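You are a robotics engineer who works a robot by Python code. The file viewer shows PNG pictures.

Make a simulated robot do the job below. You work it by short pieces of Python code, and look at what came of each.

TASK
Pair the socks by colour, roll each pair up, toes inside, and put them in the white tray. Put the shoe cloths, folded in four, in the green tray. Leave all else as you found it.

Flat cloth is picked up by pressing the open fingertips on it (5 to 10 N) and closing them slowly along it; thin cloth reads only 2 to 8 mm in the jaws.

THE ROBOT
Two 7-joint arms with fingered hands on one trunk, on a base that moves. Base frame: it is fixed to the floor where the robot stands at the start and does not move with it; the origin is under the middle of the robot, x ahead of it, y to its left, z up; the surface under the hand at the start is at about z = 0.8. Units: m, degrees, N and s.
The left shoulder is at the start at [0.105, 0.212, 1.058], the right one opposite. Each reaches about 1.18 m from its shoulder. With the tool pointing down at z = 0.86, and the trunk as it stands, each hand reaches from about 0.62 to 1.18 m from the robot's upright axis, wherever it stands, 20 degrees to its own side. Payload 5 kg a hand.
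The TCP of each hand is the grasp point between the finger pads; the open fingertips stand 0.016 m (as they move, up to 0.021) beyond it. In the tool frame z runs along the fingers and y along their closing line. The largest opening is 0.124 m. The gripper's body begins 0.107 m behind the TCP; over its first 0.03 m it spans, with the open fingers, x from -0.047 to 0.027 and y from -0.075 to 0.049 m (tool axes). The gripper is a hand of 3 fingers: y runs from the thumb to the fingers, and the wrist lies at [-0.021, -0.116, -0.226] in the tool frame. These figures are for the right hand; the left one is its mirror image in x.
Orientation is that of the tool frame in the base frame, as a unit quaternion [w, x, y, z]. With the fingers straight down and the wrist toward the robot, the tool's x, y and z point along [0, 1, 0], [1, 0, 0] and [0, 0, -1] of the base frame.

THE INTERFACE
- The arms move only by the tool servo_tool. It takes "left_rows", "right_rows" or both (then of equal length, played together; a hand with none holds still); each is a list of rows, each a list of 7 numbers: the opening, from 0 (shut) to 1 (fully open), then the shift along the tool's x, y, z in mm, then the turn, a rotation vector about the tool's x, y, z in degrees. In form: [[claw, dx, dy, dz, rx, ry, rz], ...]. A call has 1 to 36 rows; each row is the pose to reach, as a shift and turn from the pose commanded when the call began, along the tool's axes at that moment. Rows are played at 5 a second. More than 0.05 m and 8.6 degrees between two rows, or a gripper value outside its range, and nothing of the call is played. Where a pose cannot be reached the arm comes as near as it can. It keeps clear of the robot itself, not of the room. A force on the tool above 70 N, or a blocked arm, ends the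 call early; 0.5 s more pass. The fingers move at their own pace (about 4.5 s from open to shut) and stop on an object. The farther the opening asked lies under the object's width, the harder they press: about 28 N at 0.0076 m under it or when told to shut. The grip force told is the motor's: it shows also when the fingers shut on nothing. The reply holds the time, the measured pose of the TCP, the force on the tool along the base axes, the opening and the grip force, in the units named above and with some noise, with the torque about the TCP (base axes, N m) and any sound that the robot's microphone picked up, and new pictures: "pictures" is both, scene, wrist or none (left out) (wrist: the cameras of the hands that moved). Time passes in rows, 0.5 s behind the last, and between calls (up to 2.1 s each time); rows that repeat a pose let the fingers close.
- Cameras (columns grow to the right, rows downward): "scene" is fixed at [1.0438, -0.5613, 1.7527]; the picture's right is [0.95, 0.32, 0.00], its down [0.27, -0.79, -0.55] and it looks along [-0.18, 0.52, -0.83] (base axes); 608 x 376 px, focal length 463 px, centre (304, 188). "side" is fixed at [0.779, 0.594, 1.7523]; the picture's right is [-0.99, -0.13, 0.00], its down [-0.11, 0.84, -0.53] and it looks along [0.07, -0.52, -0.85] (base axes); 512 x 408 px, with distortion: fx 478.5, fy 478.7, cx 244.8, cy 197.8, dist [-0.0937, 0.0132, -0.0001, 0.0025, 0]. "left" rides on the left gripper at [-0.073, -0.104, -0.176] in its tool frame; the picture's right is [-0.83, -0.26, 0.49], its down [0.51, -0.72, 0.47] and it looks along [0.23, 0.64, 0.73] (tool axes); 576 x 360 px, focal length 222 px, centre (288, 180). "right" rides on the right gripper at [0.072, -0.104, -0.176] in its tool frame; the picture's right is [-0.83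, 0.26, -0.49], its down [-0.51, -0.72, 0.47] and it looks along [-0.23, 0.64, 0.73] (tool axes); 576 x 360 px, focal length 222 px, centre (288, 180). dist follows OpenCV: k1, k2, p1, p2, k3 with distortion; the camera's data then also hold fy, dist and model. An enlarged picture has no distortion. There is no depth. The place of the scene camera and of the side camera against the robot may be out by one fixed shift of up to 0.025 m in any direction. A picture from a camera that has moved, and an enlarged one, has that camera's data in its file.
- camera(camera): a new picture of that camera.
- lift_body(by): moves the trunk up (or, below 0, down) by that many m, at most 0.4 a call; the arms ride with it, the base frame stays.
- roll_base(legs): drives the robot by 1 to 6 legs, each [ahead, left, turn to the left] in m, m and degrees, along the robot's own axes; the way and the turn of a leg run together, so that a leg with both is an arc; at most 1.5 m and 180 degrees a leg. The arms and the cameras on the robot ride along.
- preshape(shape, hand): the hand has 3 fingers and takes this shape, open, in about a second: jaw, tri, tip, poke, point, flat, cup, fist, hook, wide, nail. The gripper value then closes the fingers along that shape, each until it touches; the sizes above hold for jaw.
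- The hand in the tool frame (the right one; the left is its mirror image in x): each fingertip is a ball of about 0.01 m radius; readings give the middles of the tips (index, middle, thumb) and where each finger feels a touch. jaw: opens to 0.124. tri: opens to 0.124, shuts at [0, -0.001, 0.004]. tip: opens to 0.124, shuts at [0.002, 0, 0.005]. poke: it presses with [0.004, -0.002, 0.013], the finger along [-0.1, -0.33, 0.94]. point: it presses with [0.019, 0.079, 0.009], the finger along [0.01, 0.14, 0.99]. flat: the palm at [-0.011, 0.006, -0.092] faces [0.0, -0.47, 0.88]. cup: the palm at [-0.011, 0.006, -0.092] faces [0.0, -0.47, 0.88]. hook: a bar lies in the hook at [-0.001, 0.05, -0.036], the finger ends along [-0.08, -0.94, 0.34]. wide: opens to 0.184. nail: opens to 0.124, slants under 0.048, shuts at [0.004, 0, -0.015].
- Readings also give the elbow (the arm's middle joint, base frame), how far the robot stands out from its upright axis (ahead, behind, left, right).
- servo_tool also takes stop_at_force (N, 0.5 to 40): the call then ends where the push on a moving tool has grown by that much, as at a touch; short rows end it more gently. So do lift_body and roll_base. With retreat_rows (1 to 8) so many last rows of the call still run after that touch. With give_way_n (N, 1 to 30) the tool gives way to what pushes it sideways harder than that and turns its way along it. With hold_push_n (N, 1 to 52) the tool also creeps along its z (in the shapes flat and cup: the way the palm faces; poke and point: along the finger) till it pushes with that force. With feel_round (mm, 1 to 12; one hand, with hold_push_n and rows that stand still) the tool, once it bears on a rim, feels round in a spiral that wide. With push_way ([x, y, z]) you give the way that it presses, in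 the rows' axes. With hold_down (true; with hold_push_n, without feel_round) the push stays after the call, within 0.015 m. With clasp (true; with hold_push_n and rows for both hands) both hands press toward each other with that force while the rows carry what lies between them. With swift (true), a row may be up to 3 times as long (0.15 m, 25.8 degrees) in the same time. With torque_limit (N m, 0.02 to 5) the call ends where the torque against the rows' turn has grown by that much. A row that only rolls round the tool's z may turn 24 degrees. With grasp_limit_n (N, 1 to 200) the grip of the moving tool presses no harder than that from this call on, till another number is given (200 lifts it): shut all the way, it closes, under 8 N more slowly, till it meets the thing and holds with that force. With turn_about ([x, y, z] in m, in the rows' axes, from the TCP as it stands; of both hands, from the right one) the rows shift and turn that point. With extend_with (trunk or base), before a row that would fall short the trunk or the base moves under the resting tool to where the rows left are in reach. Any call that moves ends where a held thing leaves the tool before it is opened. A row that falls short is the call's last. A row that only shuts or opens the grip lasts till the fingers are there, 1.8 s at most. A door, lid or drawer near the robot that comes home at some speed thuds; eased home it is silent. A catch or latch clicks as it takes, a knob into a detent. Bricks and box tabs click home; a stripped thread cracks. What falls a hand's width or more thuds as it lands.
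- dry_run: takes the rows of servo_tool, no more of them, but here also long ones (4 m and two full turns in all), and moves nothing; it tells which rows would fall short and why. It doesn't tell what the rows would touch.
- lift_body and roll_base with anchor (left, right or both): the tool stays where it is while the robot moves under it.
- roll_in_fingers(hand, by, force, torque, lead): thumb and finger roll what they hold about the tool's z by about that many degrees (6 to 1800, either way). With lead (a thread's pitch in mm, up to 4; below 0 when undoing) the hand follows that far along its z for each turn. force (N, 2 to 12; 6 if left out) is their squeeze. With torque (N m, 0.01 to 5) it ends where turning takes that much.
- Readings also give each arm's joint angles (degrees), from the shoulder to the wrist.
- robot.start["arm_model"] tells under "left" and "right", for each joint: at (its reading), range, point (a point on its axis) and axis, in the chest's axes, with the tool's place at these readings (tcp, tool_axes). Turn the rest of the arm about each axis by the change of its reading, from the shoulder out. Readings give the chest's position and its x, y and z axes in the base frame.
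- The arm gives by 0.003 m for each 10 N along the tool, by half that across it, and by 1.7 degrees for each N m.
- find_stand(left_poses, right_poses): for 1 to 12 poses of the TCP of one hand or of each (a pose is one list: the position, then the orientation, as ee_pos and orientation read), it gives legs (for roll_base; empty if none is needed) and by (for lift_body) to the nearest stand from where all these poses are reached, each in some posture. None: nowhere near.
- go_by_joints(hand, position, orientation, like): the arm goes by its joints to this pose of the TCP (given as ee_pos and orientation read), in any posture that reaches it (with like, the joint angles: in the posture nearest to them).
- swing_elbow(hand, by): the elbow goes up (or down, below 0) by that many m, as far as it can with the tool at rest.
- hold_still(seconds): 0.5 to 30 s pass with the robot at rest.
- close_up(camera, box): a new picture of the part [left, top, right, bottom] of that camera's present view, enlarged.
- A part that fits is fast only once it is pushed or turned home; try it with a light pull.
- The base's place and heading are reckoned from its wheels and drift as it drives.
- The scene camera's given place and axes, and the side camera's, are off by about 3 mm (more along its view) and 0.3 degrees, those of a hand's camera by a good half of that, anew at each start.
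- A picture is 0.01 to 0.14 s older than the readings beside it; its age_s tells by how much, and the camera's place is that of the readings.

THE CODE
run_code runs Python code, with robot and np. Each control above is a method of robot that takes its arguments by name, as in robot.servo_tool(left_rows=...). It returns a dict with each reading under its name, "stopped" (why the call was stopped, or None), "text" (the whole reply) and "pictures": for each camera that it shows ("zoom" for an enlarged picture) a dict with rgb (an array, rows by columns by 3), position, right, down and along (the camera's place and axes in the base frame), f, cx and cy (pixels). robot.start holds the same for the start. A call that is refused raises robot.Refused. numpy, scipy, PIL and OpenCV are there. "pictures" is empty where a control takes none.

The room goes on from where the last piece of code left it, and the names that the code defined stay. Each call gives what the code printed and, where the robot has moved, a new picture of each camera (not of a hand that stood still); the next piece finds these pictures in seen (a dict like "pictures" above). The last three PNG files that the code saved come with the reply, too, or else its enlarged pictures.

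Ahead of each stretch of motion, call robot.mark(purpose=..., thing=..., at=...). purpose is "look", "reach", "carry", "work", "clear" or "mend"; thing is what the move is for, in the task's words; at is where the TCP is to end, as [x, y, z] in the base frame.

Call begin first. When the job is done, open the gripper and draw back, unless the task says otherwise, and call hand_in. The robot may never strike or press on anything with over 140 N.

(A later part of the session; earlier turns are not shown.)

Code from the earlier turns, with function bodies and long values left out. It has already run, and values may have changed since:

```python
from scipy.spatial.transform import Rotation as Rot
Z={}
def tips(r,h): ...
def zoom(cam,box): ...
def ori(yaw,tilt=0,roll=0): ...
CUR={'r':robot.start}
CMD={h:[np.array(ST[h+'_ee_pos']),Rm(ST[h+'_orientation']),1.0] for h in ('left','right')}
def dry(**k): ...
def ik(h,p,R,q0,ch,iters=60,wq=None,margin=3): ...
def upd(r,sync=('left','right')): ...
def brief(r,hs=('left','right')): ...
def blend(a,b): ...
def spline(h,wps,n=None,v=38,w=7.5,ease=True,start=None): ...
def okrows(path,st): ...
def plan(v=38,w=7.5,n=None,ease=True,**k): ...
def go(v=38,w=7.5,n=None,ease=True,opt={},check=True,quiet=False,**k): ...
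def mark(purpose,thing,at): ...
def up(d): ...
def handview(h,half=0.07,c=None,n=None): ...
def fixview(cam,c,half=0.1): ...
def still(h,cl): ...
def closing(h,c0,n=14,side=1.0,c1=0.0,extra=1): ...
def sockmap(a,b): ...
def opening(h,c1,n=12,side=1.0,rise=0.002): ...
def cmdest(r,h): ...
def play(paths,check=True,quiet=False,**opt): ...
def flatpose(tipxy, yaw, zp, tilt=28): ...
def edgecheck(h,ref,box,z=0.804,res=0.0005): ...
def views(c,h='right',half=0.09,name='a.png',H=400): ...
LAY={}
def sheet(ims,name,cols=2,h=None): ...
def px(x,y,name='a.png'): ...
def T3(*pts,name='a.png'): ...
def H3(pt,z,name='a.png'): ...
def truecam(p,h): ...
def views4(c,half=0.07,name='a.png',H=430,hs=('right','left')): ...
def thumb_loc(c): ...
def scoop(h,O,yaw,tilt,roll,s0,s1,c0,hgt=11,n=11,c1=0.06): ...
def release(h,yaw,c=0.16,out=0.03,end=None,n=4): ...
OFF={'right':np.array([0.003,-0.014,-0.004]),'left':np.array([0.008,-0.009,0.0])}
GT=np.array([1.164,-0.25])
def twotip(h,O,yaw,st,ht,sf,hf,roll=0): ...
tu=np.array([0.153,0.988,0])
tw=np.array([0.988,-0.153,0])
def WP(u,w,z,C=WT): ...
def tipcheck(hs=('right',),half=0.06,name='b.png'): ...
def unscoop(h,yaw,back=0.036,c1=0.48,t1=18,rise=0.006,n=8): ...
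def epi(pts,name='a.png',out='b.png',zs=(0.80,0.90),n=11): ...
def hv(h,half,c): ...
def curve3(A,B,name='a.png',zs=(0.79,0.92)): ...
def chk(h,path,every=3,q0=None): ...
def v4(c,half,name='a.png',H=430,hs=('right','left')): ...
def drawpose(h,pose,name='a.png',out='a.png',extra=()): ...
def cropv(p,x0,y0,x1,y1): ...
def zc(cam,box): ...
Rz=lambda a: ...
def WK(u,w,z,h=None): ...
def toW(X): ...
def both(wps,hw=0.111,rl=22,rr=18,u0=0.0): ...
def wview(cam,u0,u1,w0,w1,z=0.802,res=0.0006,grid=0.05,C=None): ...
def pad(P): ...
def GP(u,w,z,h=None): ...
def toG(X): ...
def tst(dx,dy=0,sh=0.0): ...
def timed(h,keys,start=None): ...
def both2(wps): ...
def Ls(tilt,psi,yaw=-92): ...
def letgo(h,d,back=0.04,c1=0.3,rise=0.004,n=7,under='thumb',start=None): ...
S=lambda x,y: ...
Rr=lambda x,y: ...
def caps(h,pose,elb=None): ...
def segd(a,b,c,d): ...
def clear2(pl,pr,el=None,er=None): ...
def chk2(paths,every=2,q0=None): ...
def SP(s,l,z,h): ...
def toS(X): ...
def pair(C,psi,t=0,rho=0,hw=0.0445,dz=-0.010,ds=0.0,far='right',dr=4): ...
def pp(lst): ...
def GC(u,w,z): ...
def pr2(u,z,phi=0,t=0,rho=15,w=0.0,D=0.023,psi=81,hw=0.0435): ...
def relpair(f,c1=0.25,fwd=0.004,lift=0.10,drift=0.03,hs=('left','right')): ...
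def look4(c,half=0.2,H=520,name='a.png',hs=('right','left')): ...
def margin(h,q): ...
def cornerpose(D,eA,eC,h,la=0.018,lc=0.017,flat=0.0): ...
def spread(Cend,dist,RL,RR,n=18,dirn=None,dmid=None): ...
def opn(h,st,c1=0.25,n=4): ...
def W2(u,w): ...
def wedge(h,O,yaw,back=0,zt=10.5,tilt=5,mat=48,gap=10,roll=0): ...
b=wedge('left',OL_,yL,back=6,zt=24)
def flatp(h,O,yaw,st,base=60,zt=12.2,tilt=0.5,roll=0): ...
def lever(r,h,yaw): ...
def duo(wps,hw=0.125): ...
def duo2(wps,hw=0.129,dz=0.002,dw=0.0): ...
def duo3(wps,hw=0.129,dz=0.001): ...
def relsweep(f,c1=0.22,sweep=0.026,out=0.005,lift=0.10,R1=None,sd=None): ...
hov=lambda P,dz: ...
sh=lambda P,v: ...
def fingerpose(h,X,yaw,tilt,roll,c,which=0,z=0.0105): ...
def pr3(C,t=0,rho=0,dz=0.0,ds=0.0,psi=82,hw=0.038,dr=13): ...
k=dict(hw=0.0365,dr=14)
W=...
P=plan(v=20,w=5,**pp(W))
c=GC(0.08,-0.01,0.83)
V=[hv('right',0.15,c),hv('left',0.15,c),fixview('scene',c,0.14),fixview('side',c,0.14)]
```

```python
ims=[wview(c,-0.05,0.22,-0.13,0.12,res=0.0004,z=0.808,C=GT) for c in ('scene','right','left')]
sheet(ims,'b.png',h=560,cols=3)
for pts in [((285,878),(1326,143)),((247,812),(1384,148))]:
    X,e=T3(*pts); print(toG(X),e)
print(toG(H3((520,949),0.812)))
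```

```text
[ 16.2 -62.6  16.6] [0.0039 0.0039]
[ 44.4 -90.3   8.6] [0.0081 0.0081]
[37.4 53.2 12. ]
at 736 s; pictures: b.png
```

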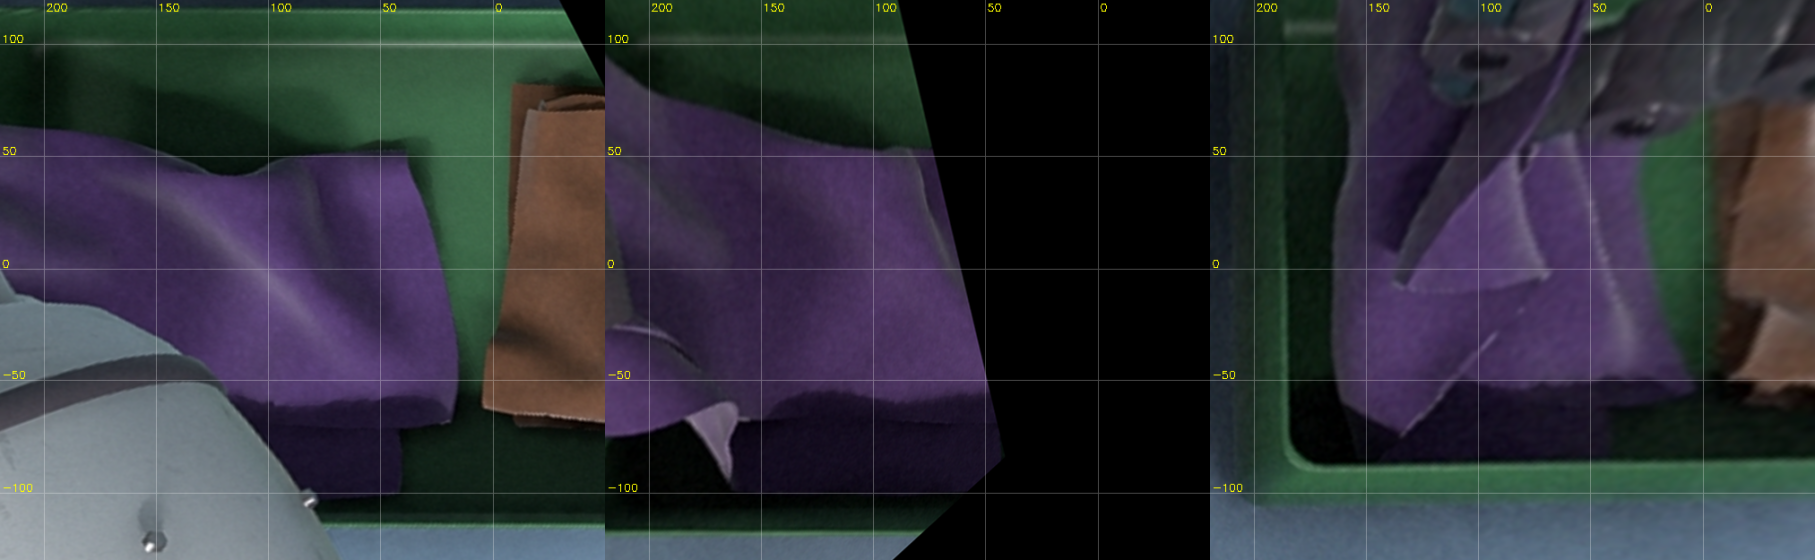

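```python
W=[pr3(GC(0.186,0.0,0.92),rho=16,psi=81,**k),pr3(GC(0.130,-0.004,0.891),rho=13,psi=81,**k),pr3(GC(0.088,-0.006,0.861),rho=10,psi=81,**k),pr3(GC(0.064,-0.006,0.840),rho=8,psi=81,**k)]
P=plan(v=16,w=5,**pp(W)); print(len(P['left'])); q=chk2(P,every=3)
mark('work','purple shoe cloth',GC(0.064,-0.006,0.84))
r=play(P)
c=GC(0.08,-0.01,0.83)
V=[hv('right',0.12,c),hv('left',0.12,c),fixview('scene',c,0.12),fixview('side',c,0.12)]
sheet(V,'a.png',h=540)
```

```text
14
0 (np.float64(0.023), 6, 6) {'left': (0, 0, 66), 'right': (0, 0, 23)}
3 (np.float64(0.022), 6, 6) {'left': (0, 0, 66), 'right': (0, 0, 23)}
6 (np.float64(0.022), 6, 6) {'left': (0, 0, 65), 'right': (0, 0, 28)}
9 (np.float64(0.023), 6, 6) {'left': (0, 0, 63), 'right': (0, 0, 28)}
12 (np.float64(0.023), 6, 6) {'left': (0, 0, 59), 'right': (0, 0, 23)}
13 (np.float64(0.023), 6, 6) {'left': (0, 0, 59), 'right': (0, 0, 22)}
{'left': array([110.,  20., -87.,  60., 112., -56., -75.]), 'right': array([111.,   8., -84.,  22., 118., -70., -76.])}
t 739.2 stopped: None
  left [1.1286, -0.1671, 0.8427] w 0.0028 gf 28.0 F [0.9, -0.6, 0.1] q [109.3, 19.6, -86.7, 59.4, 111.0, -56.0, -74.5] elb [0.7499, 0.207, 1.114]
  right [1.2018, -0.1885, 0.8372] w 0.0003 gf 28.1 F [-0.6, 0.0, -0.1] q [110.2, 8.5, -82.2, 22.7, 116.1, -70.1, -75.9] elb [0.7669, -0.378, 1.1199]
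   left joints allow a turn about the tool's z of: [60.0, -30.0] | right joints allow a turn about the tool's z of: [70.0, 0.0]
at 739 s; pictures: scene, right, left, side, a.png
```

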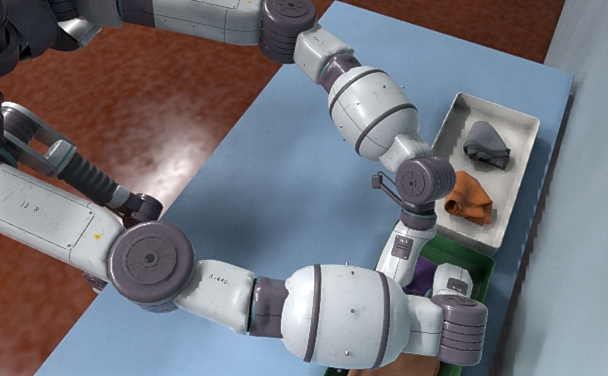

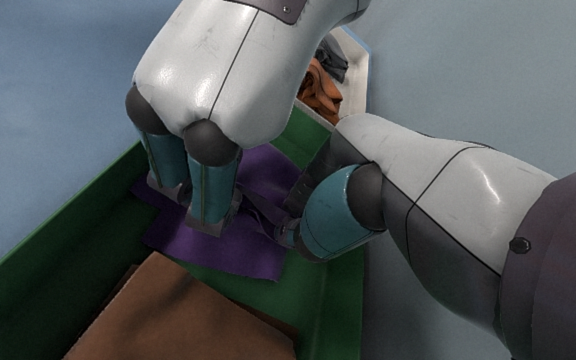

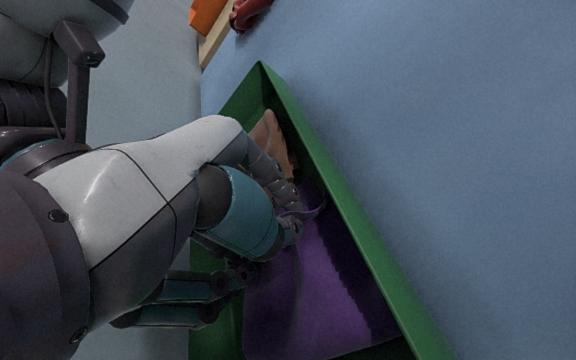

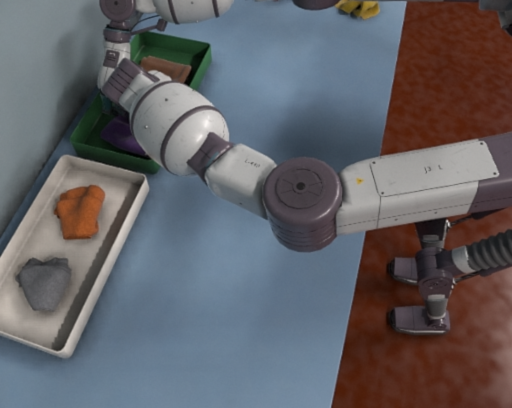

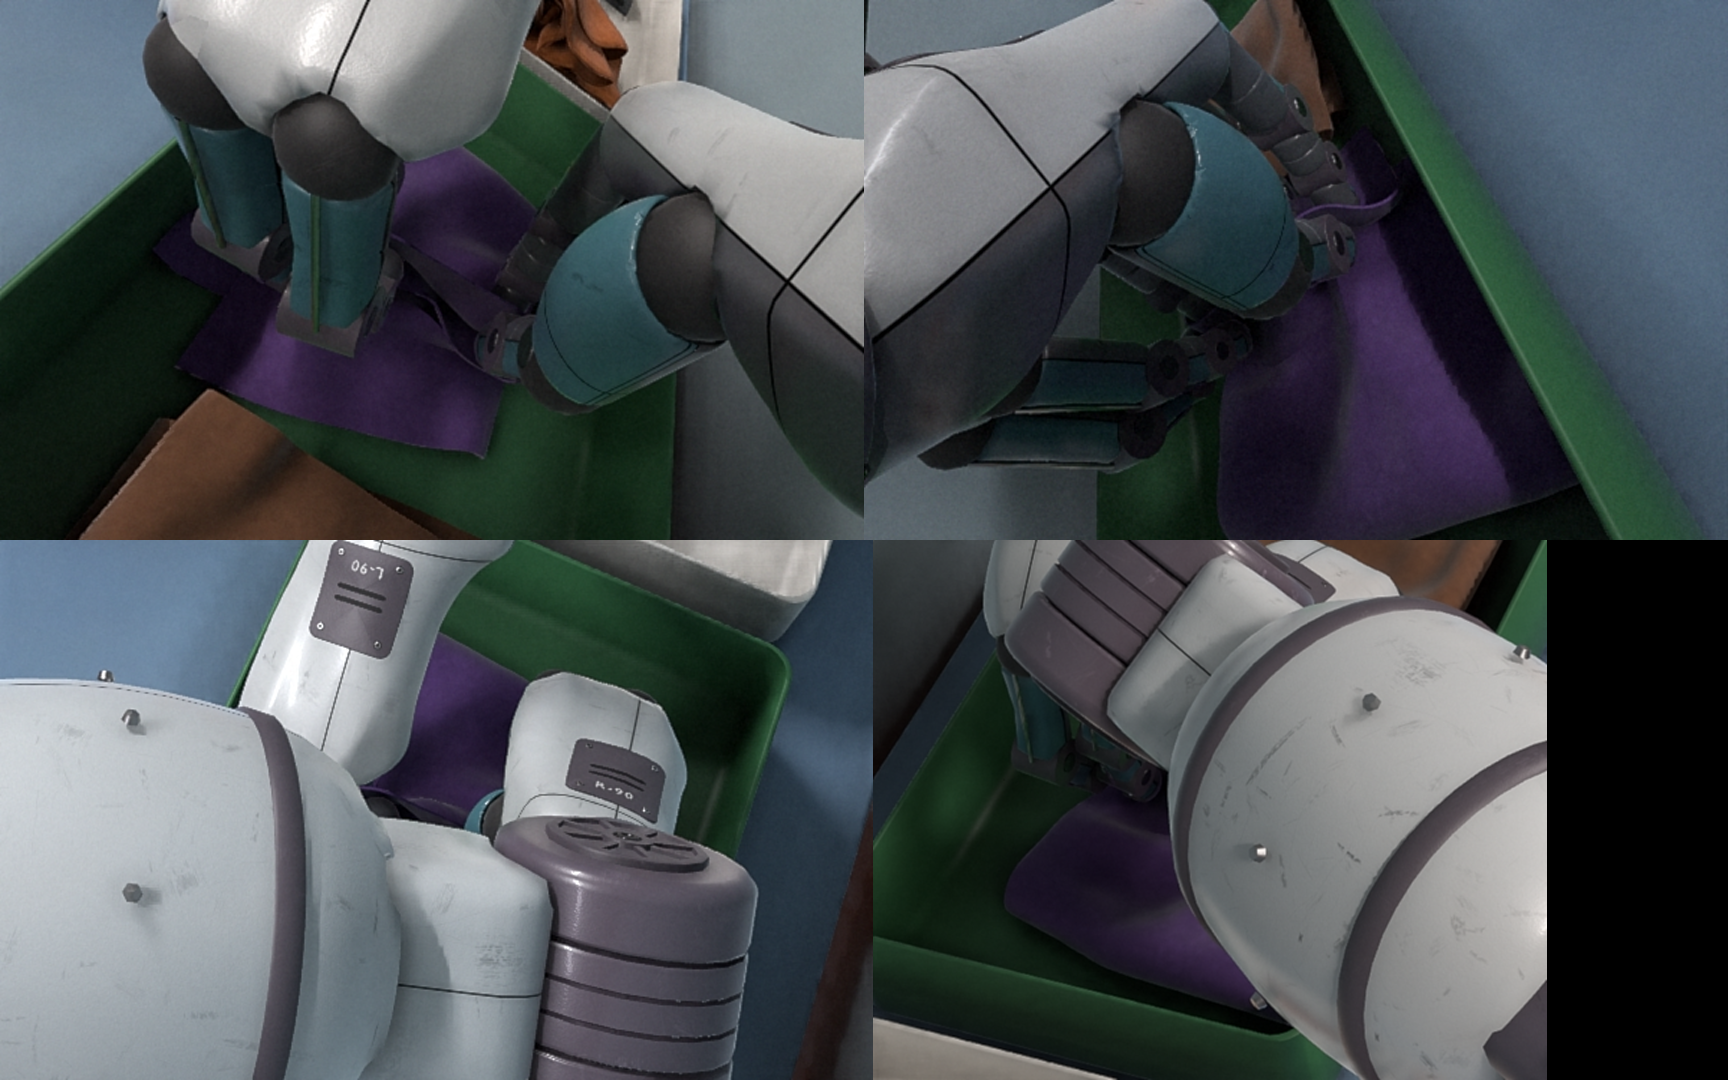

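```python
for nm,pt,z in [('loop S',(1005,900),0.818),('loop S',(1120,975),0.818),('loop S',(1250,1005),0.818),('loop sc',(445,635),0.825),('loop sc',(525,682),0.825),('loop L',(1420,530),0.82),('loop L',(1570,485),0.82),('end',(486,457),0.812),('end',(178,367),0.81),('end',(155,248),0.807),('end',(330,425),0.81)]:
    print(nm,toG(H3(pt,z)))
for h in ('left','right'): print(h,[toG(a-OFF[h]) for a in tips(CUR['r'],h)])
```

```text
loop S [146.3  66.1  18. ]
loop S [170.5  -1.4  18. ]
loop S [169.2 -63.   18. ]
loop sc [165.4 -35.8  25. ]
loop sc [159.7   5.2  25. ]
loop L [166.3 -31.   20. ]
loop L [168.7 -85.7  20. ]
end [23.3 48.8 12. ]
end [  6.2 -73.1  10. ]
end [  41.  -106.1    7. ]
end [  9.6 -16.8  10. ]
left [array([ 50.7, -51.6,  32.3]), array([ 58.6, -27. ,  42.6]), array([ 68.9, -44.4,  36.8])]
right [array([76.2, 27.3, 35.3]), array([68.5, 46.4, 39.3]), array([57.8, 30.8, 38.2])]
at 739 s; pictures: none, as the robot has not moved
```

```python
P=relpair(-tu,fwd=0.008,lift=0.11,drift=0.035)
# rise a little toward the robot, for the next reach
for h in P:
    n=len(P[h]); P[h]=[(p-tw*(0.03*max(0,(i-7)/(n-8))**2),R,c) for i,(p,R,c) in enumerate(P[h])]
chk2(P,every=3)
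mark('clear','purple shoe cloth',GC(0.0,-0.03,0.95))
r=play(P)
c=GC(0.08,-0.01,0.82)
V=[hv('right',0.12,c),hv('left',0.12,c),fixview('scene',c,0.12),fixview('side',c,0.12)]
sheet(V,'a.png',h=540)
```

```text
0 (np.float64(0.022), 6, 6) {'left': (0, 0, 59), 'right': (0, 0, 23)}
3 (np.float64(0.022), 6, 6) {'left': (0, 0, 59), 'right': (0, 0, 25)}
6 (np.float64(0.022), 6, 6) {'left': (0, 0, 60), 'right': (0, 0, 29)}
9 (np.float64(0.022), 6, 6) {'left': (0, 0, 63), 'right': (0, 0, 39)}
11 (np.float64(0.022), 6, 6) {'left': (0, 0, 69), 'right': (0, 0, 48)}
{'left': array([117.,  20., -87.,  70., 110., -57., -61.]), 'right': array([116.,  24., -83.,  49., 115., -71., -62.])}
t 742.7 stopped: None
  left [1.0899, -0.2194, 0.9562] w 0.0366 gf 0.1 F [0.5, -0.1, 0.0] q [117.8, 20.3, -88.3, 69.8, 110.3, -56.7, -61.3] elb [0.7559, 0.213, 1.18]
  right [1.1636, -0.2407, 0.9499] w 0.0353 gf 0.0 F [0.0, -0.1, -0.1] q [116.7, 24.4, -85.1, 48.9, 117.0, -70.4, -62.4] elb [0.7452, -0.5072, 1.175]
   left joints allow a turn about the tool's z of: [100.0, -130.0] | right joints allow a turn about the tool's z of: [70.0, -20.0]
at 743 s; pictures: scene, right, left, side, a.png
```

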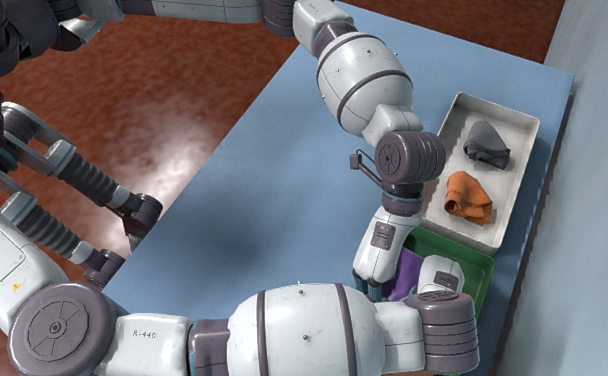

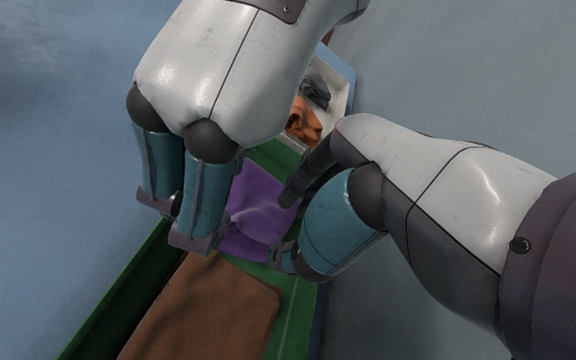

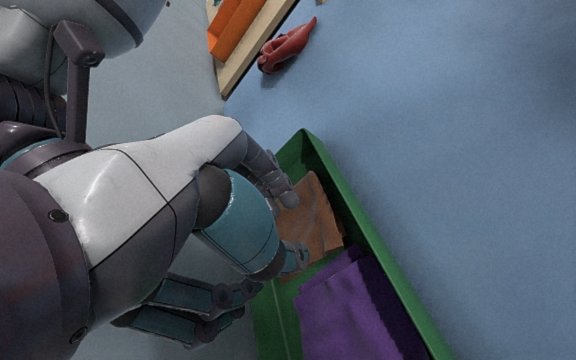

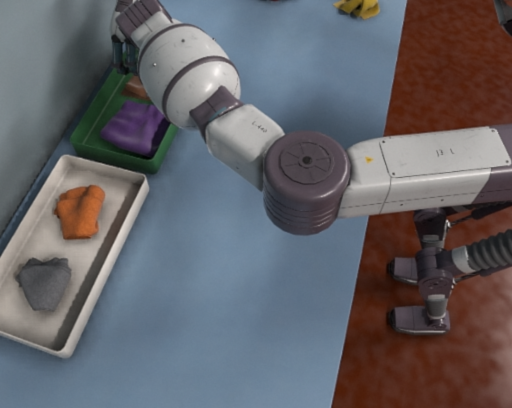

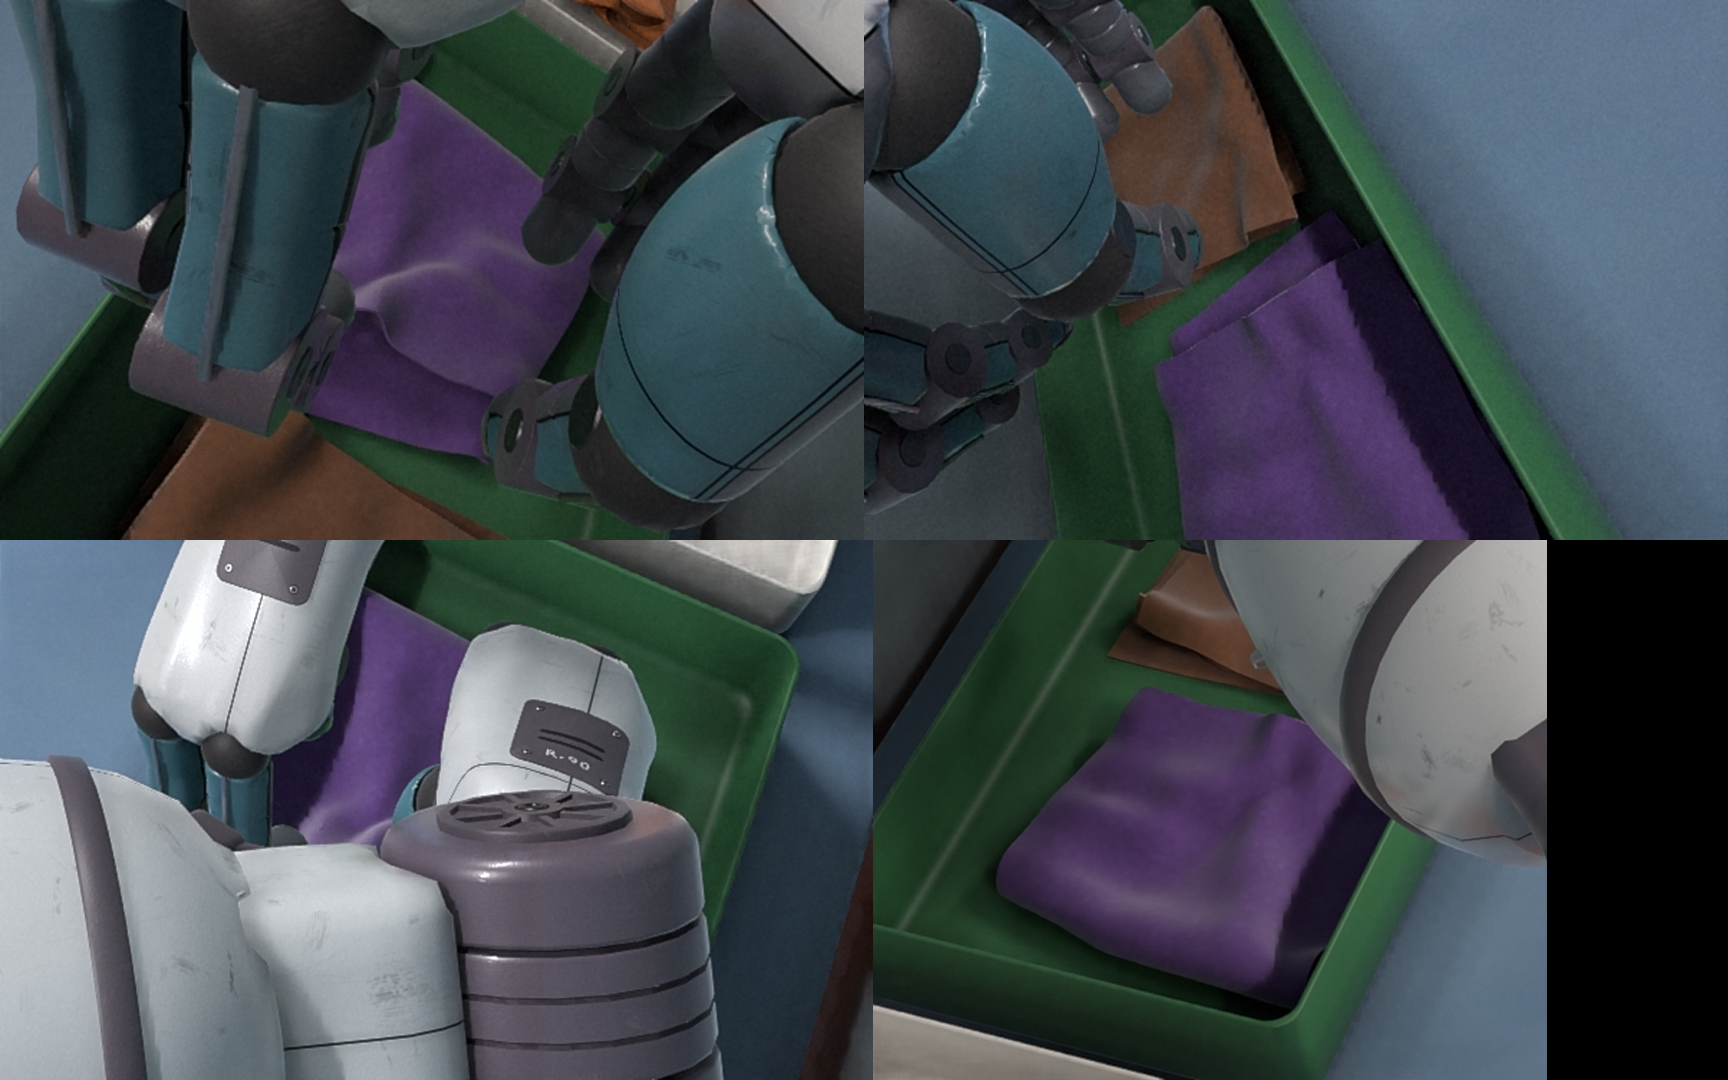

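```python
print(list(Z.keys()))
Z['L4_red']=hv('left',0.12,np.array([0.88,-0.82,0.82]))
Z['s_yel']=fixview('side',np.array([0.62,-0.78,0.82]),0.13)
sheet([Z['s_yel'],Z['L1_yel'],Z['L4_red'],Z['L1_red'],Z['L2_red'],Z['L3_red']],'a.png',h=500,cols=2)
```

```text
['sc1', 'si1', 'r1', 'l1', 'si2', 'l2', 'sceneright', 'sceneleft', 'sideright', 'sideleft', 'rcl', 'pur_r', 'other', 'a', 'b', 'c', 'd', 'v', 'L1_red', 'L1_yel', 'L1_pur', 'm_s', 'm_r', 'L2_pur', 'L2_red', 'L2_all', 'L2_yel', 'L3_all', 'L3_pur', 'L3_red', 'S_pur']
at 743 s; pictures: a.png
```

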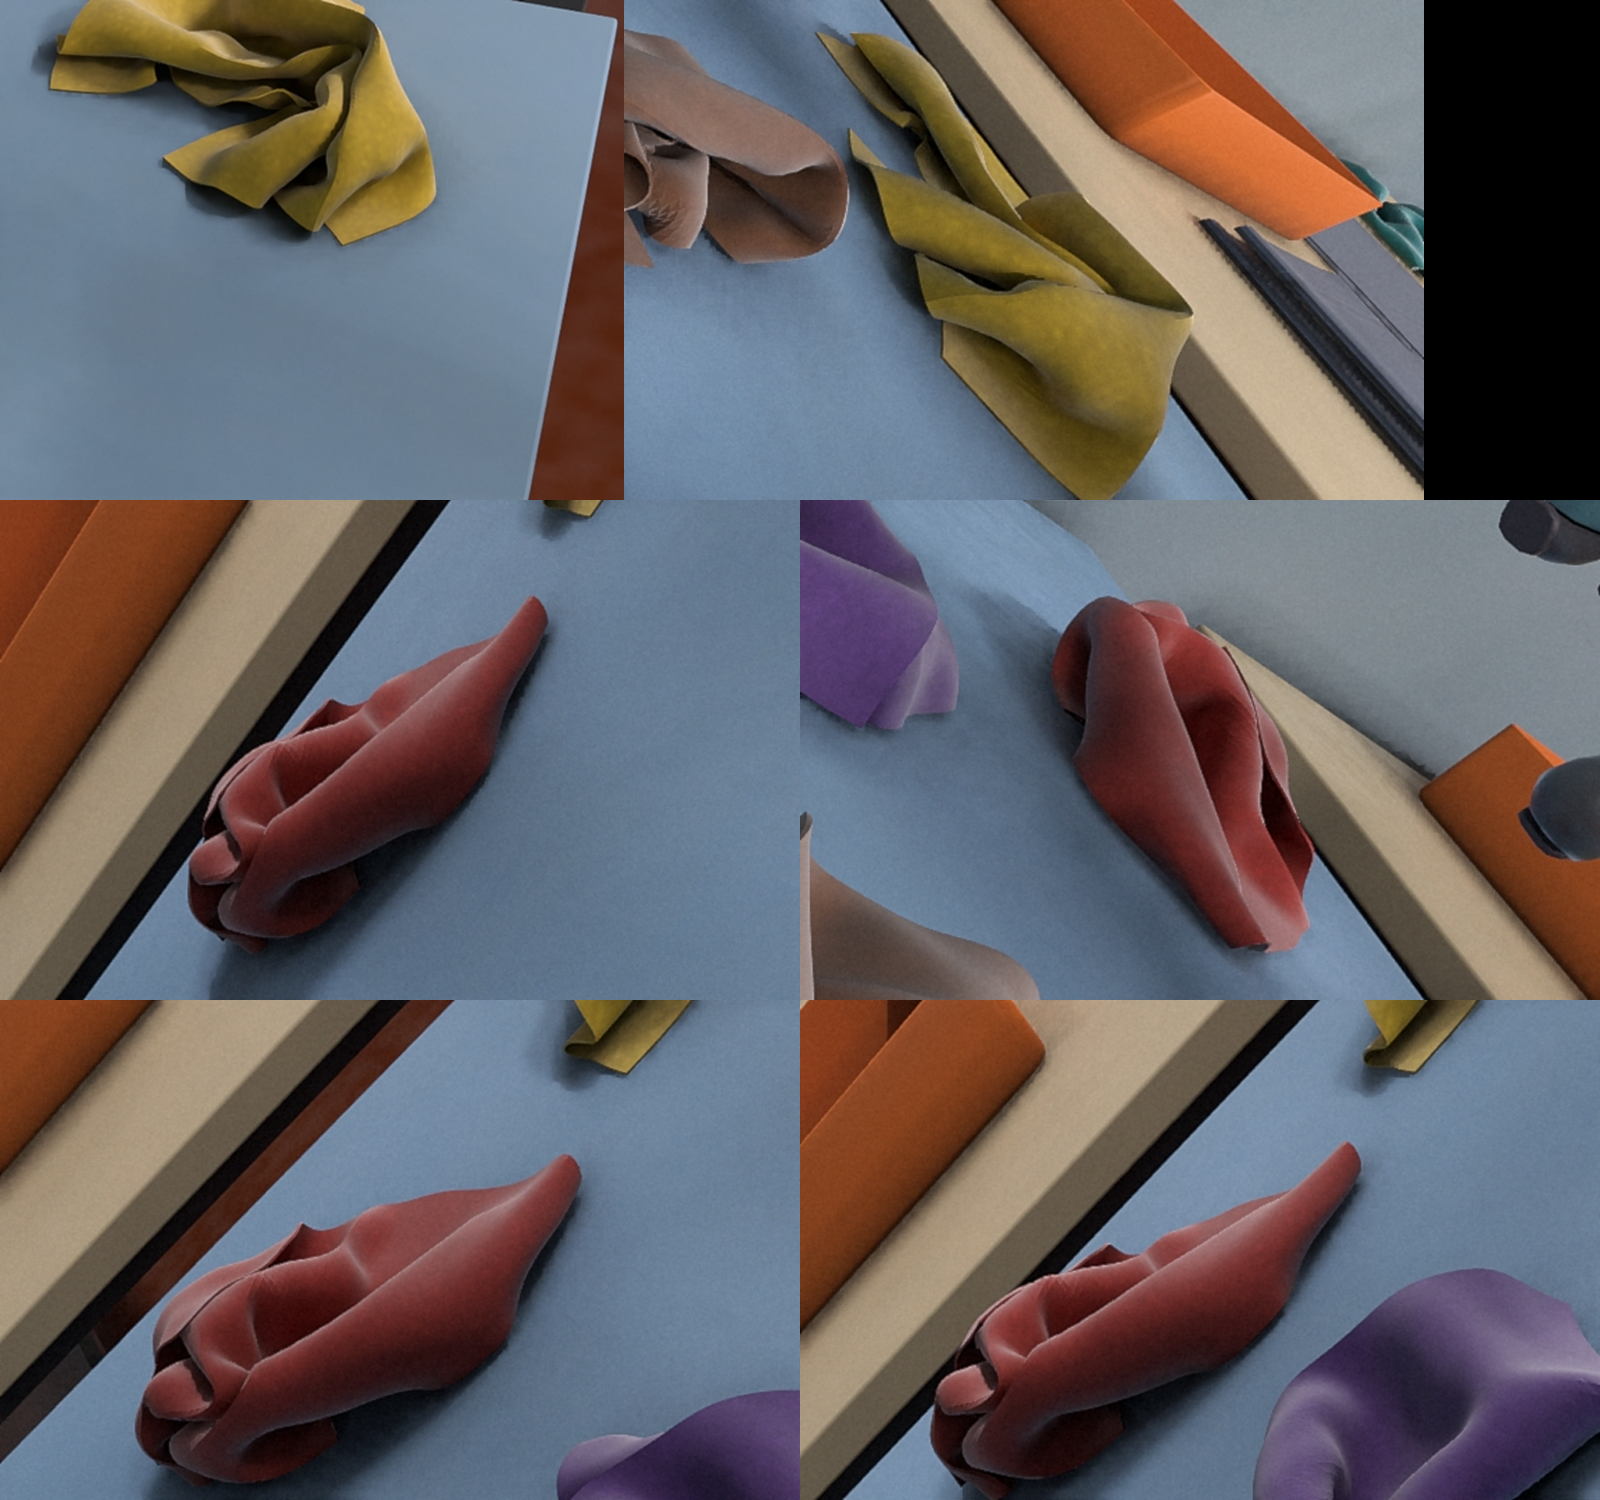

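```python
a=zoom('side',[328,0,392,30])
b=hv('left',0.14,np.array([0.62,-0.78,0.82]))
sheet([a,Z['L2_yel'],Z['L1_yel'],b],'a.png',h=520,cols=2)
print([LAY['a.png'][i][1:] for i in range(4)])
```

```text
Traceback (most recent call last):
  File "code321", line 2, in <module>
    b=hv('left',0.14,np.array([0.62,-0.78,0.82]))
  File "code115", line 2, in hv
    def hv(h,half,c): return truecam(handview(h,half,np.array(c)+OFF[h]),h)
                                     ~~~~~~~~^^^^^^^^^^^^^^^^^^^^^^^^^^^
  File "code17", line 58, in handview
    return zoom(h,[max(0,u-a*1.6),max(0,v-a),min(576,u+a*1.6),min(360,v+a)])
  File "code9", line 7, in zoom
    return fixp(cam,robot.close_up(camera=cam,box=[int(round(b)) for b in box])['pictures']['zoom'])
                    ~~~~~~~~~~~~~~^^^^^^^^^^^^^^^^^^^^^^^^^^^^^^^^^^^^^^^^^^^^^
Refused: -8 is not a number from 0 to 360
at 743 s; pictures: 2003_zoom.png
```

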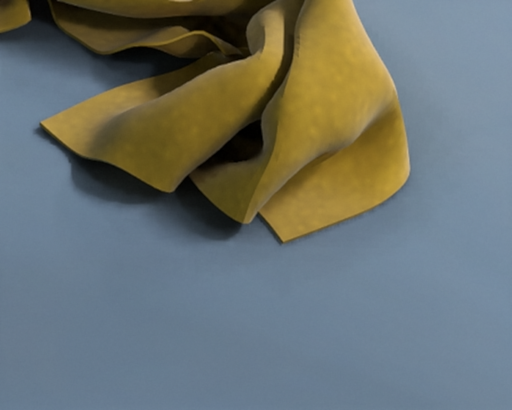

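```python
a=zoom('side',[330,0,388,24])
sheet([a,Z['L2_yel'],Z['L1_yel'],Z['L3_all']],'a.png',h=620,cols=2)
print([LAY['a.png'][i][1:] for i in range(4)])
```

```text
[(0, 0, 1.5121951219512195, 774, 620), (774, 0, 1.7222222222222223, 992, 620), (0, 620, 1.7222222222222223, 992, 620), (992, 620, 1.7222222222222223, 992, 620)]
at 743 s; pictures: a.png
```

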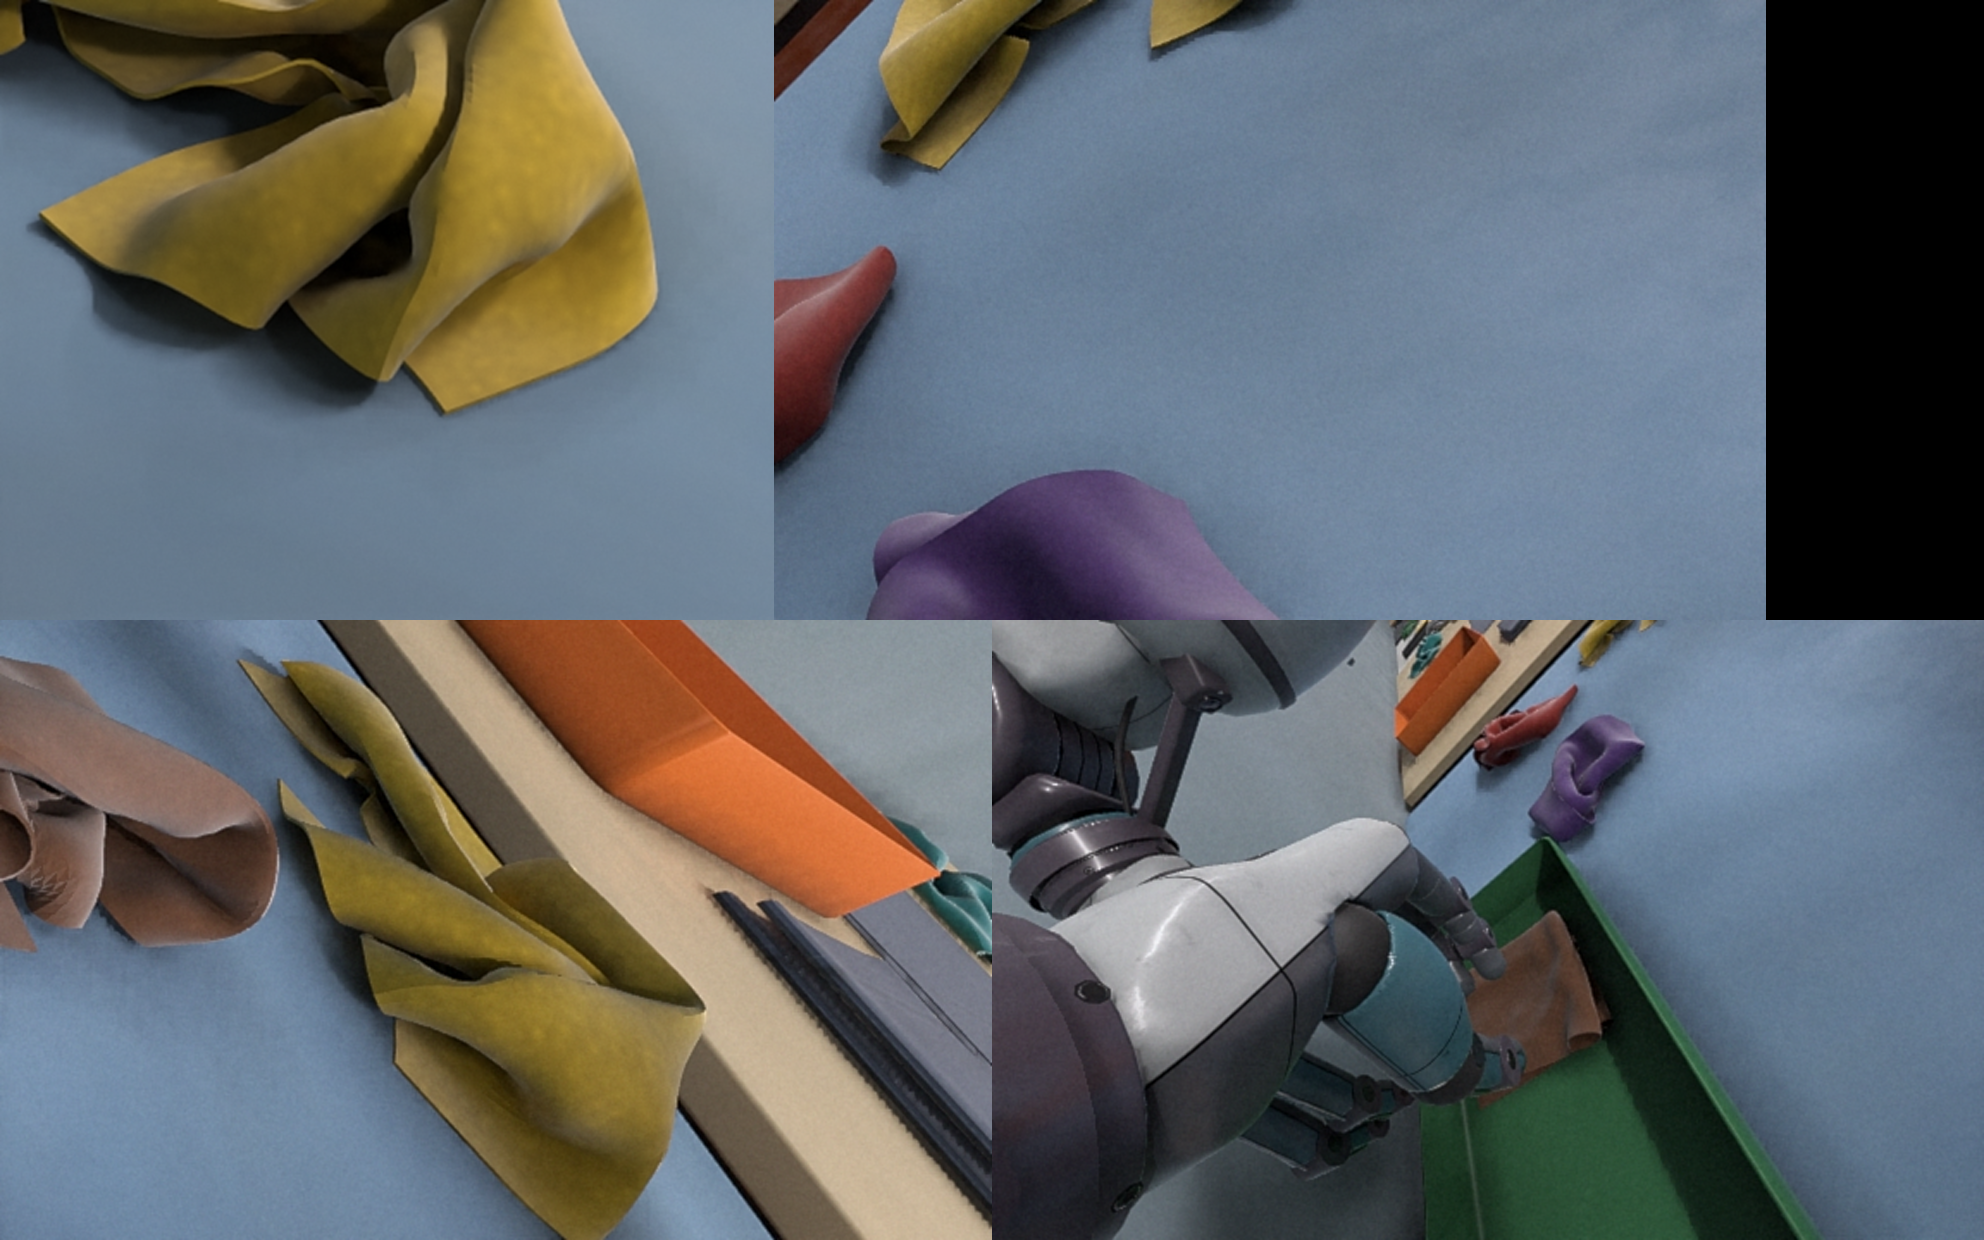

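```python
for nm,pts in [('B',((40,215),(1152,48),(278,780))),('B2',((40,215),(278,780))),('C',((446,413),(396,1061))),('f1',((260,328),(337,922))),('f2',((290,298),(361,936))),('f3',((385,380),(378,1008)))]:
    X,e=T3(*pts); print(nm,X,e)
for pt in [(40,215),(100,265),(130,170),(200,145),(300,112),(446,413),(403,362),(530,385),(610,345),(655,300),(500,275),(560,235)]: print(pt,H3(pt,0.803).round(3))
```

```text
B [ 0.7044 -0.7453  0.7989] [0.0096 0.004  0.0081]
B2 [ 0.7008 -0.7262  0.8071] [0.0073 0.0073]
C [ 0.6053 -0.6683  0.8069] [0.0072 0.0072]
f1 [ 0.6477 -0.6946  0.806 ] [0.0065 0.0065]
f2 [ 0.6423 -0.7024  0.8082] [0.0076 0.0076]
f3 [ 0.6195 -0.6762  0.8084] [0.007 0.007]
(40, 215) [ 0.695 -0.742  0.803]
(100, 265) [ 0.68  -0.725  0.803]
(130, 170) [ 0.674 -0.762  0.803]
(200, 145) [ 0.658 -0.774  0.803]
(300, 112) [ 0.634 -0.79   0.803]
(446, 413) [ 0.598 -0.682  0.803]
(403, 362) [ 0.608 -0.699  0.803]
(530, 385) [ 0.579 -0.695  0.803]
(610, 345) [ 0.56  -0.712  0.803]
(655, 300) [ 0.549 -0.73   0.803]
(500, 275) [ 0.586 -0.734  0.803]
(560, 235) [ 0.572 -0.752  0.803]
at 743 s; pictures: none, as the robot has not moved
```

```python
B=np.array([0.697,-0.738,0.80]); C_=np.array([0.600,-0.676,0.80])
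RB=twotip('right',B,-2,-52,15,16,9.5,0)
LWAIT=(np.array([0.70,-0.44,0.96]),ori(-100,0,0),0.42)
P=plan(v=40,w=7,right=[(np.array([1.02,-0.45,0.99]),ori(50,0,-5),0.35),(np.array([0.78,-0.68,0.97]),ori(12,0,0),0.38),hov(RB,0.10)],left=[(np.array([0.93,-0.25,0.98]),ori(-99,0,8),0.35),(np.array([0.78,-0.34,0.98]),ori(-100,0,3),0.4),LWAIT])
print(len(P['left'])); q=chk2(P,every=3)
LC=flatp('left',C_,-100,8,base=66,zt=11,tilt=-1)
RU=(np.array([0.76,-0.76,0.97]),ori(50,0,0),0)
seq={'right':[RB,hov(RB,0.08),RU,RU,RU],'left':[LWAIT,LWAIT,LWAIT,hov(LC,0.08),LC]}
q=chk2(seq,every=1,q0=q)
W=[pair([0.72,-0.66,1.0],55,hw=0.09,dz=0,dr=0),pair([0.80,-0.45,1.12],35,hw=0.11,dz=0,dr=0),pair([0.90,-0.2,1.12],20,hw=0.12,dz=0,dr=0),pair([0.95,-0.1,1.1],12,hw=0.12,dz=0,dr=0),pair([0.78,-0.13,0.93],12,hw=0.12,dz=0,dr=0),pair([0.90,-0.11,0.83],12,t=15,hw=0.12,dz=0,dr=0)]
q=chk2(pp(W),every=1,q0=q)
print([ (j['range']) for j in robot.start['arm_model']['left']['joints']] if 'joints' in robot.start['arm_model']['left'] else robot.start['arm_model']['left'])
```

```text
21
0 (np.float64(0.024), 6, 6) {'left': (0, 0, 70), 'right': (0, 0, 50)}
3 (np.float64(0.056), 5, 3) {'left': (0, 0, 82), 'right': (0, 0, 72)}
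6 (np.float64(0.09), 5, 3) {'left': (0, 0, 92), 'right': (0, 0, 89)}
9 (np.float64(0.137), 5, 3) {'left': (0, 0, 100), 'right': (0, 0, 101)}
12 (np.float64(0.175), 5, 3) {'left': (0, 0, 106), 'right': (0, 0, 110)}
15 (np.float64(0.195), 5, 3) {'left': (0, 0, 108), 'right': (0, 0, 117)}
18 (np.float64(0.175), 3, 8) {'left': (0, 0, 107), 'right': (0, 0, 122)}
20 (np.float64(0.163), 3, 8) {'left': (0, 0, 106), 'right': (0, 0, 123)}
{'left': array([126.,   8., -97., 107.,  95., -45.,  -2.]), 'right': array([121., 113., -98., 123.,  77., -53.,  16.])}
0 (np.float64(0.142), 3, 8) {'left': (0, 0, 106), 'right': (0, 0, 120)}
1 (np.float64(0.155), 3, 8) {'left': (0, 0, 106), 'right': (0, 0, 122)}
2 (np.float64(0.191), 5, 3) {'left': (0, 0, 106), 'right': (0, 0, 97)}
3 (np.float64(0.084), 7, 8) {'left': (39, 5, 83), 'right': (0, 0, 97)}
4 (np.float64(0.099), 9, 3) {'left': (39, 4, 80), 'right': (0, 0, 97)}
{'left': array([ 99., -20., -95.,  81.,  68., -51.,   6.]), 'right': array([128.,  99., -97.,  98., 119., -68., -56.])}
0 (np.float64(0.089), 6, 8) {'left': (0, 0, 83), 'right': (0, 0, 99)}
1 (np.float64(0.118), 6, 8) {'left': (0, 0, 94), 'right': (0, 0, 111)}
2 (np.float64(0.134), 6, 8) {'left': (0, 0, 89), 'right': (0, 0, 114)}
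3 (np.float64(0.134), 6, 8) {'left': (0, 0, 78), 'right': (0, 0, 109)}
4 (np.float64(0.134), 6, 8) {'left': (0, 0, 111), 'right': (0, 0, 137)}
5 (np.float64(0.134), 6, 8) {'left': (0, 0, 99), 'right': (0, 0, 122)}
{'left': array([ 121.,   40., -106.,  100.,  109.,  -83., -112.]), 'right': array([ 112.,   49., -106.,  123.,   19.,  -61.,   87.])}
{'at': [76.5, 61.8, -13.91, 134.15, 61.29, -101.56, 45.49], 'range': [[-66.0, 170.0], [-23.0, 147.0], [-147.0, 147.0], [2.0, 144.0], [-164.0, 164.0], [-115.0, 115.0], [-172.0, 172.0]], 'point': [[0.02, 0.1279, 0.0], [0.02, 0.2117, 0.0], [0.0859, 0.3382, -0.0158], [0.2553, 0.6293, -0.0207], [0.2767, 0.5509, 0.1004], [0.2738, 0.3421, 0.3162], [0.3269, 0.3424, 0.3019]], 'axis': [[0.0, -1.0, 0.0], [0.2335, 0.0, 0.9724], [-0.4595, -0.8813, 0.1103], [0.7757, -0.4587, -0.4335], [0.0095, 0.6954, -0.7186], [-0.1808, -0.7056, -0.6852], [-0.9654, -0.0056, 0.2605]], 'slides': [False, False, False, False, False, False, False], 'tcp': [0.5038, 0.3218, 0.2095], 'tool_axes': [[-0.0071, 1.0, -0.0047], [0.7891, 0.0084, 0.6142], [0.6143, 0.0007, -0.7891]]}
at 743 s; pictures: none, as the robot has not moved
```

```python
def P7(P):
    qv=Rot.from_matrix(P[1]).as_quat(); return [float(x) for x in P[0]]+[float(qv[3]),float(qv[0]),float(qv[1]),float(qv[2])]
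print(robot.find_stand(left_poses=[P7(LC),P7(hov(LC,0.15))],right_poses=[P7(RB),P7(RU)])['text'][:600])
def chk3(paths,dth,dxy=(0,0),every=1,q0=None):
    r=dict(CUR['r']); b=np.array(r['robot x, y, heading'][:2]+[0]) if isinstance(r['robot x, y, heading'],list) else None
    Rr=Rot.from_euler('z',dth,degrees=True).as_matrix()
    r['chest position']=list(b+Rr@(np.array(r['chest position'])-b)+np.array([dxy[0],dxy[1],0])); r['chest axes']=[list(Rr@np.array(a)) for a in r['chest axes']]
    old=CUR['r']; CUR['r']=r
    try: return chk2(paths,every,q0)
    finally: CUR['r']=old
q0={'left':np.array([126.,8,-97,107,95,-45,-2]),'right':np.array([121.,113,-98,123,77,-53,16])}
for th in (-12,-18,-24):
    print(th); chk3(seq,th,q0=q0)
```

```text
legs: [[0.075, -0.075, 0.0]]
by: 0.1
-12
0 (np.float64(0.142), 3, 8) {'left': (0, 0, 114), 'right': (0, 0, 117)}
1 (np.float64(0.155), 3, 8) {'left': (0, 0, 114), 'right': (0, 0, 120)}
2 (np.float64(0.191), 5, 3) {'left': (0, 0, 114), 'right': (0, 0, 94)}
3 (np.float64(0.084), 7, 8) {'left': (0, 0, 85), 'right': (0, 0, 94)}
4 (np.float64(0.099), 9, 3) {'left': (0, 0, 83), 'right': (0, 0, 94)}
{'left': array([ 117.,  -15., -107.,   83.,   79.,  -39.,   17.]), 'right': array([127.,  81., -99.,  94., 121., -65., -56.])}
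-18
0 (np.float64(0.142), 3, 8) {'left': (0, 0, 117), 'right': (0, 0, 115)}
1 (np.float64(0.155), 3, 8) {'left': (0, 0, 117), 'right': (0, 0, 118)}
2 (np.float64(0.191), 5, 3) {'left': (0, 0, 117), 'right': (0, 0, 91)}
3 (np.float64(0.084), 7, 8) {'left': (0, 0, 89), 'right': (0, 0, 91)}
4 (np.float64(0.099), 9, 3) {'left': (0, 0, 87), 'right': (0, 0, 91)}
{'left': array([ 118.,   -8., -107.,   87.,   75.,  -39.,   22.]), 'right': array([125.,  72., -97.,  91., 122., -65., -56.])}
-24
0 (np.float64(0.142), 3, 8) {'left': (0, 0, 121), 'right': (0, 0, 113)}
1 (np.float64(0.155), 3, 8) {'left': (0, 0, 121), 'right': (0, 0, 115)}
2 (np.float64(0.191), 5, 3) {'left': (0, 0, 121), 'right': (0, 0, 88)}
3 (np.float64(0.084), 7, 8) {'left': (0, 0, 93), 'right': (0, 0, 88)}
4 (np.float64(0.099), 9, 3) {'left': (0, 0, 91), 'right': (0, 0, 88)}
{'left': array([ 118.,   -1., -107.,   91.,   72.,  -39.,   27.]), 'right': array([124.,  63., -95.,  88., 122., -65., -56.])}
at 743 s; pictures: scene, side
```

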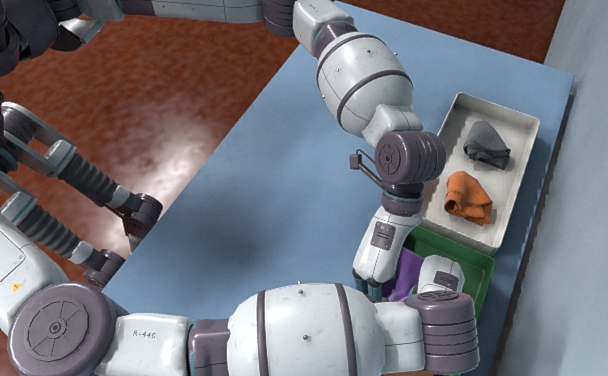

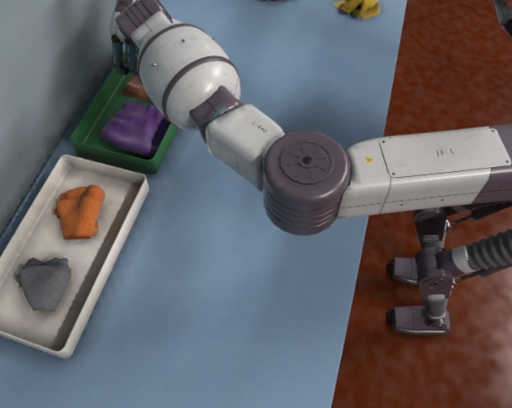

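```python
mark('reach','yellow shoe cloth',RB[0]+up(0.10))
r=robot.roll_base(legs=[[0,0,-20]]); upd(r); brief(r); print(r['robot x, y, heading'],r['chest position'],r['stopped']); print(CMD)
```

```text
t 744.3 stopped: None
  left [1.0083, -0.5109, 0.9565] w 0.0369 gf 0.1 F [0.5, 0.0, 0.6] q [117.8, 20.3, -88.3, 69.8, 110.3, -56.8, -61.3] elb [0.8411, 0.0091, 1.1811]
  right [1.0699, -0.5558, 0.9502] w 0.0353 gf 0.1 F [-0.2, 0.0, -0.1] q [116.7, 24.3, -85.0, 48.9, 117.0, -70.4, -62.4] elb [0.585, -0.665, 1.1737]
[0.2128, -0.1343, -19.8] [0.2745, -0.1511, 1.2085] None
{'left': [array([ 1.0083, -0.5109,  0.9565]), array([[ 0.84661812, -0.48124427,  0.22724812],
       [-0.46396191, -0.87658207, -0.12784058],
       [ 0.26072417,  0.00279768, -0.96540928]]), np.float64(0.3)], 'right': [array([ 1.0699, -0.5558,  0.9502]), array([[-8.75725396e-01,  4.82529451e-01,  1.64426339e-02],
       [ 4.82457387e-01,  8.75879533e-01, -8.36144168e-03],
       [-1.84364084e-02,  6.10543384e-04, -9.99829849e-01]]), np.float64(0.3)]}
at 744 s; pictures: scene, right, left, side
```

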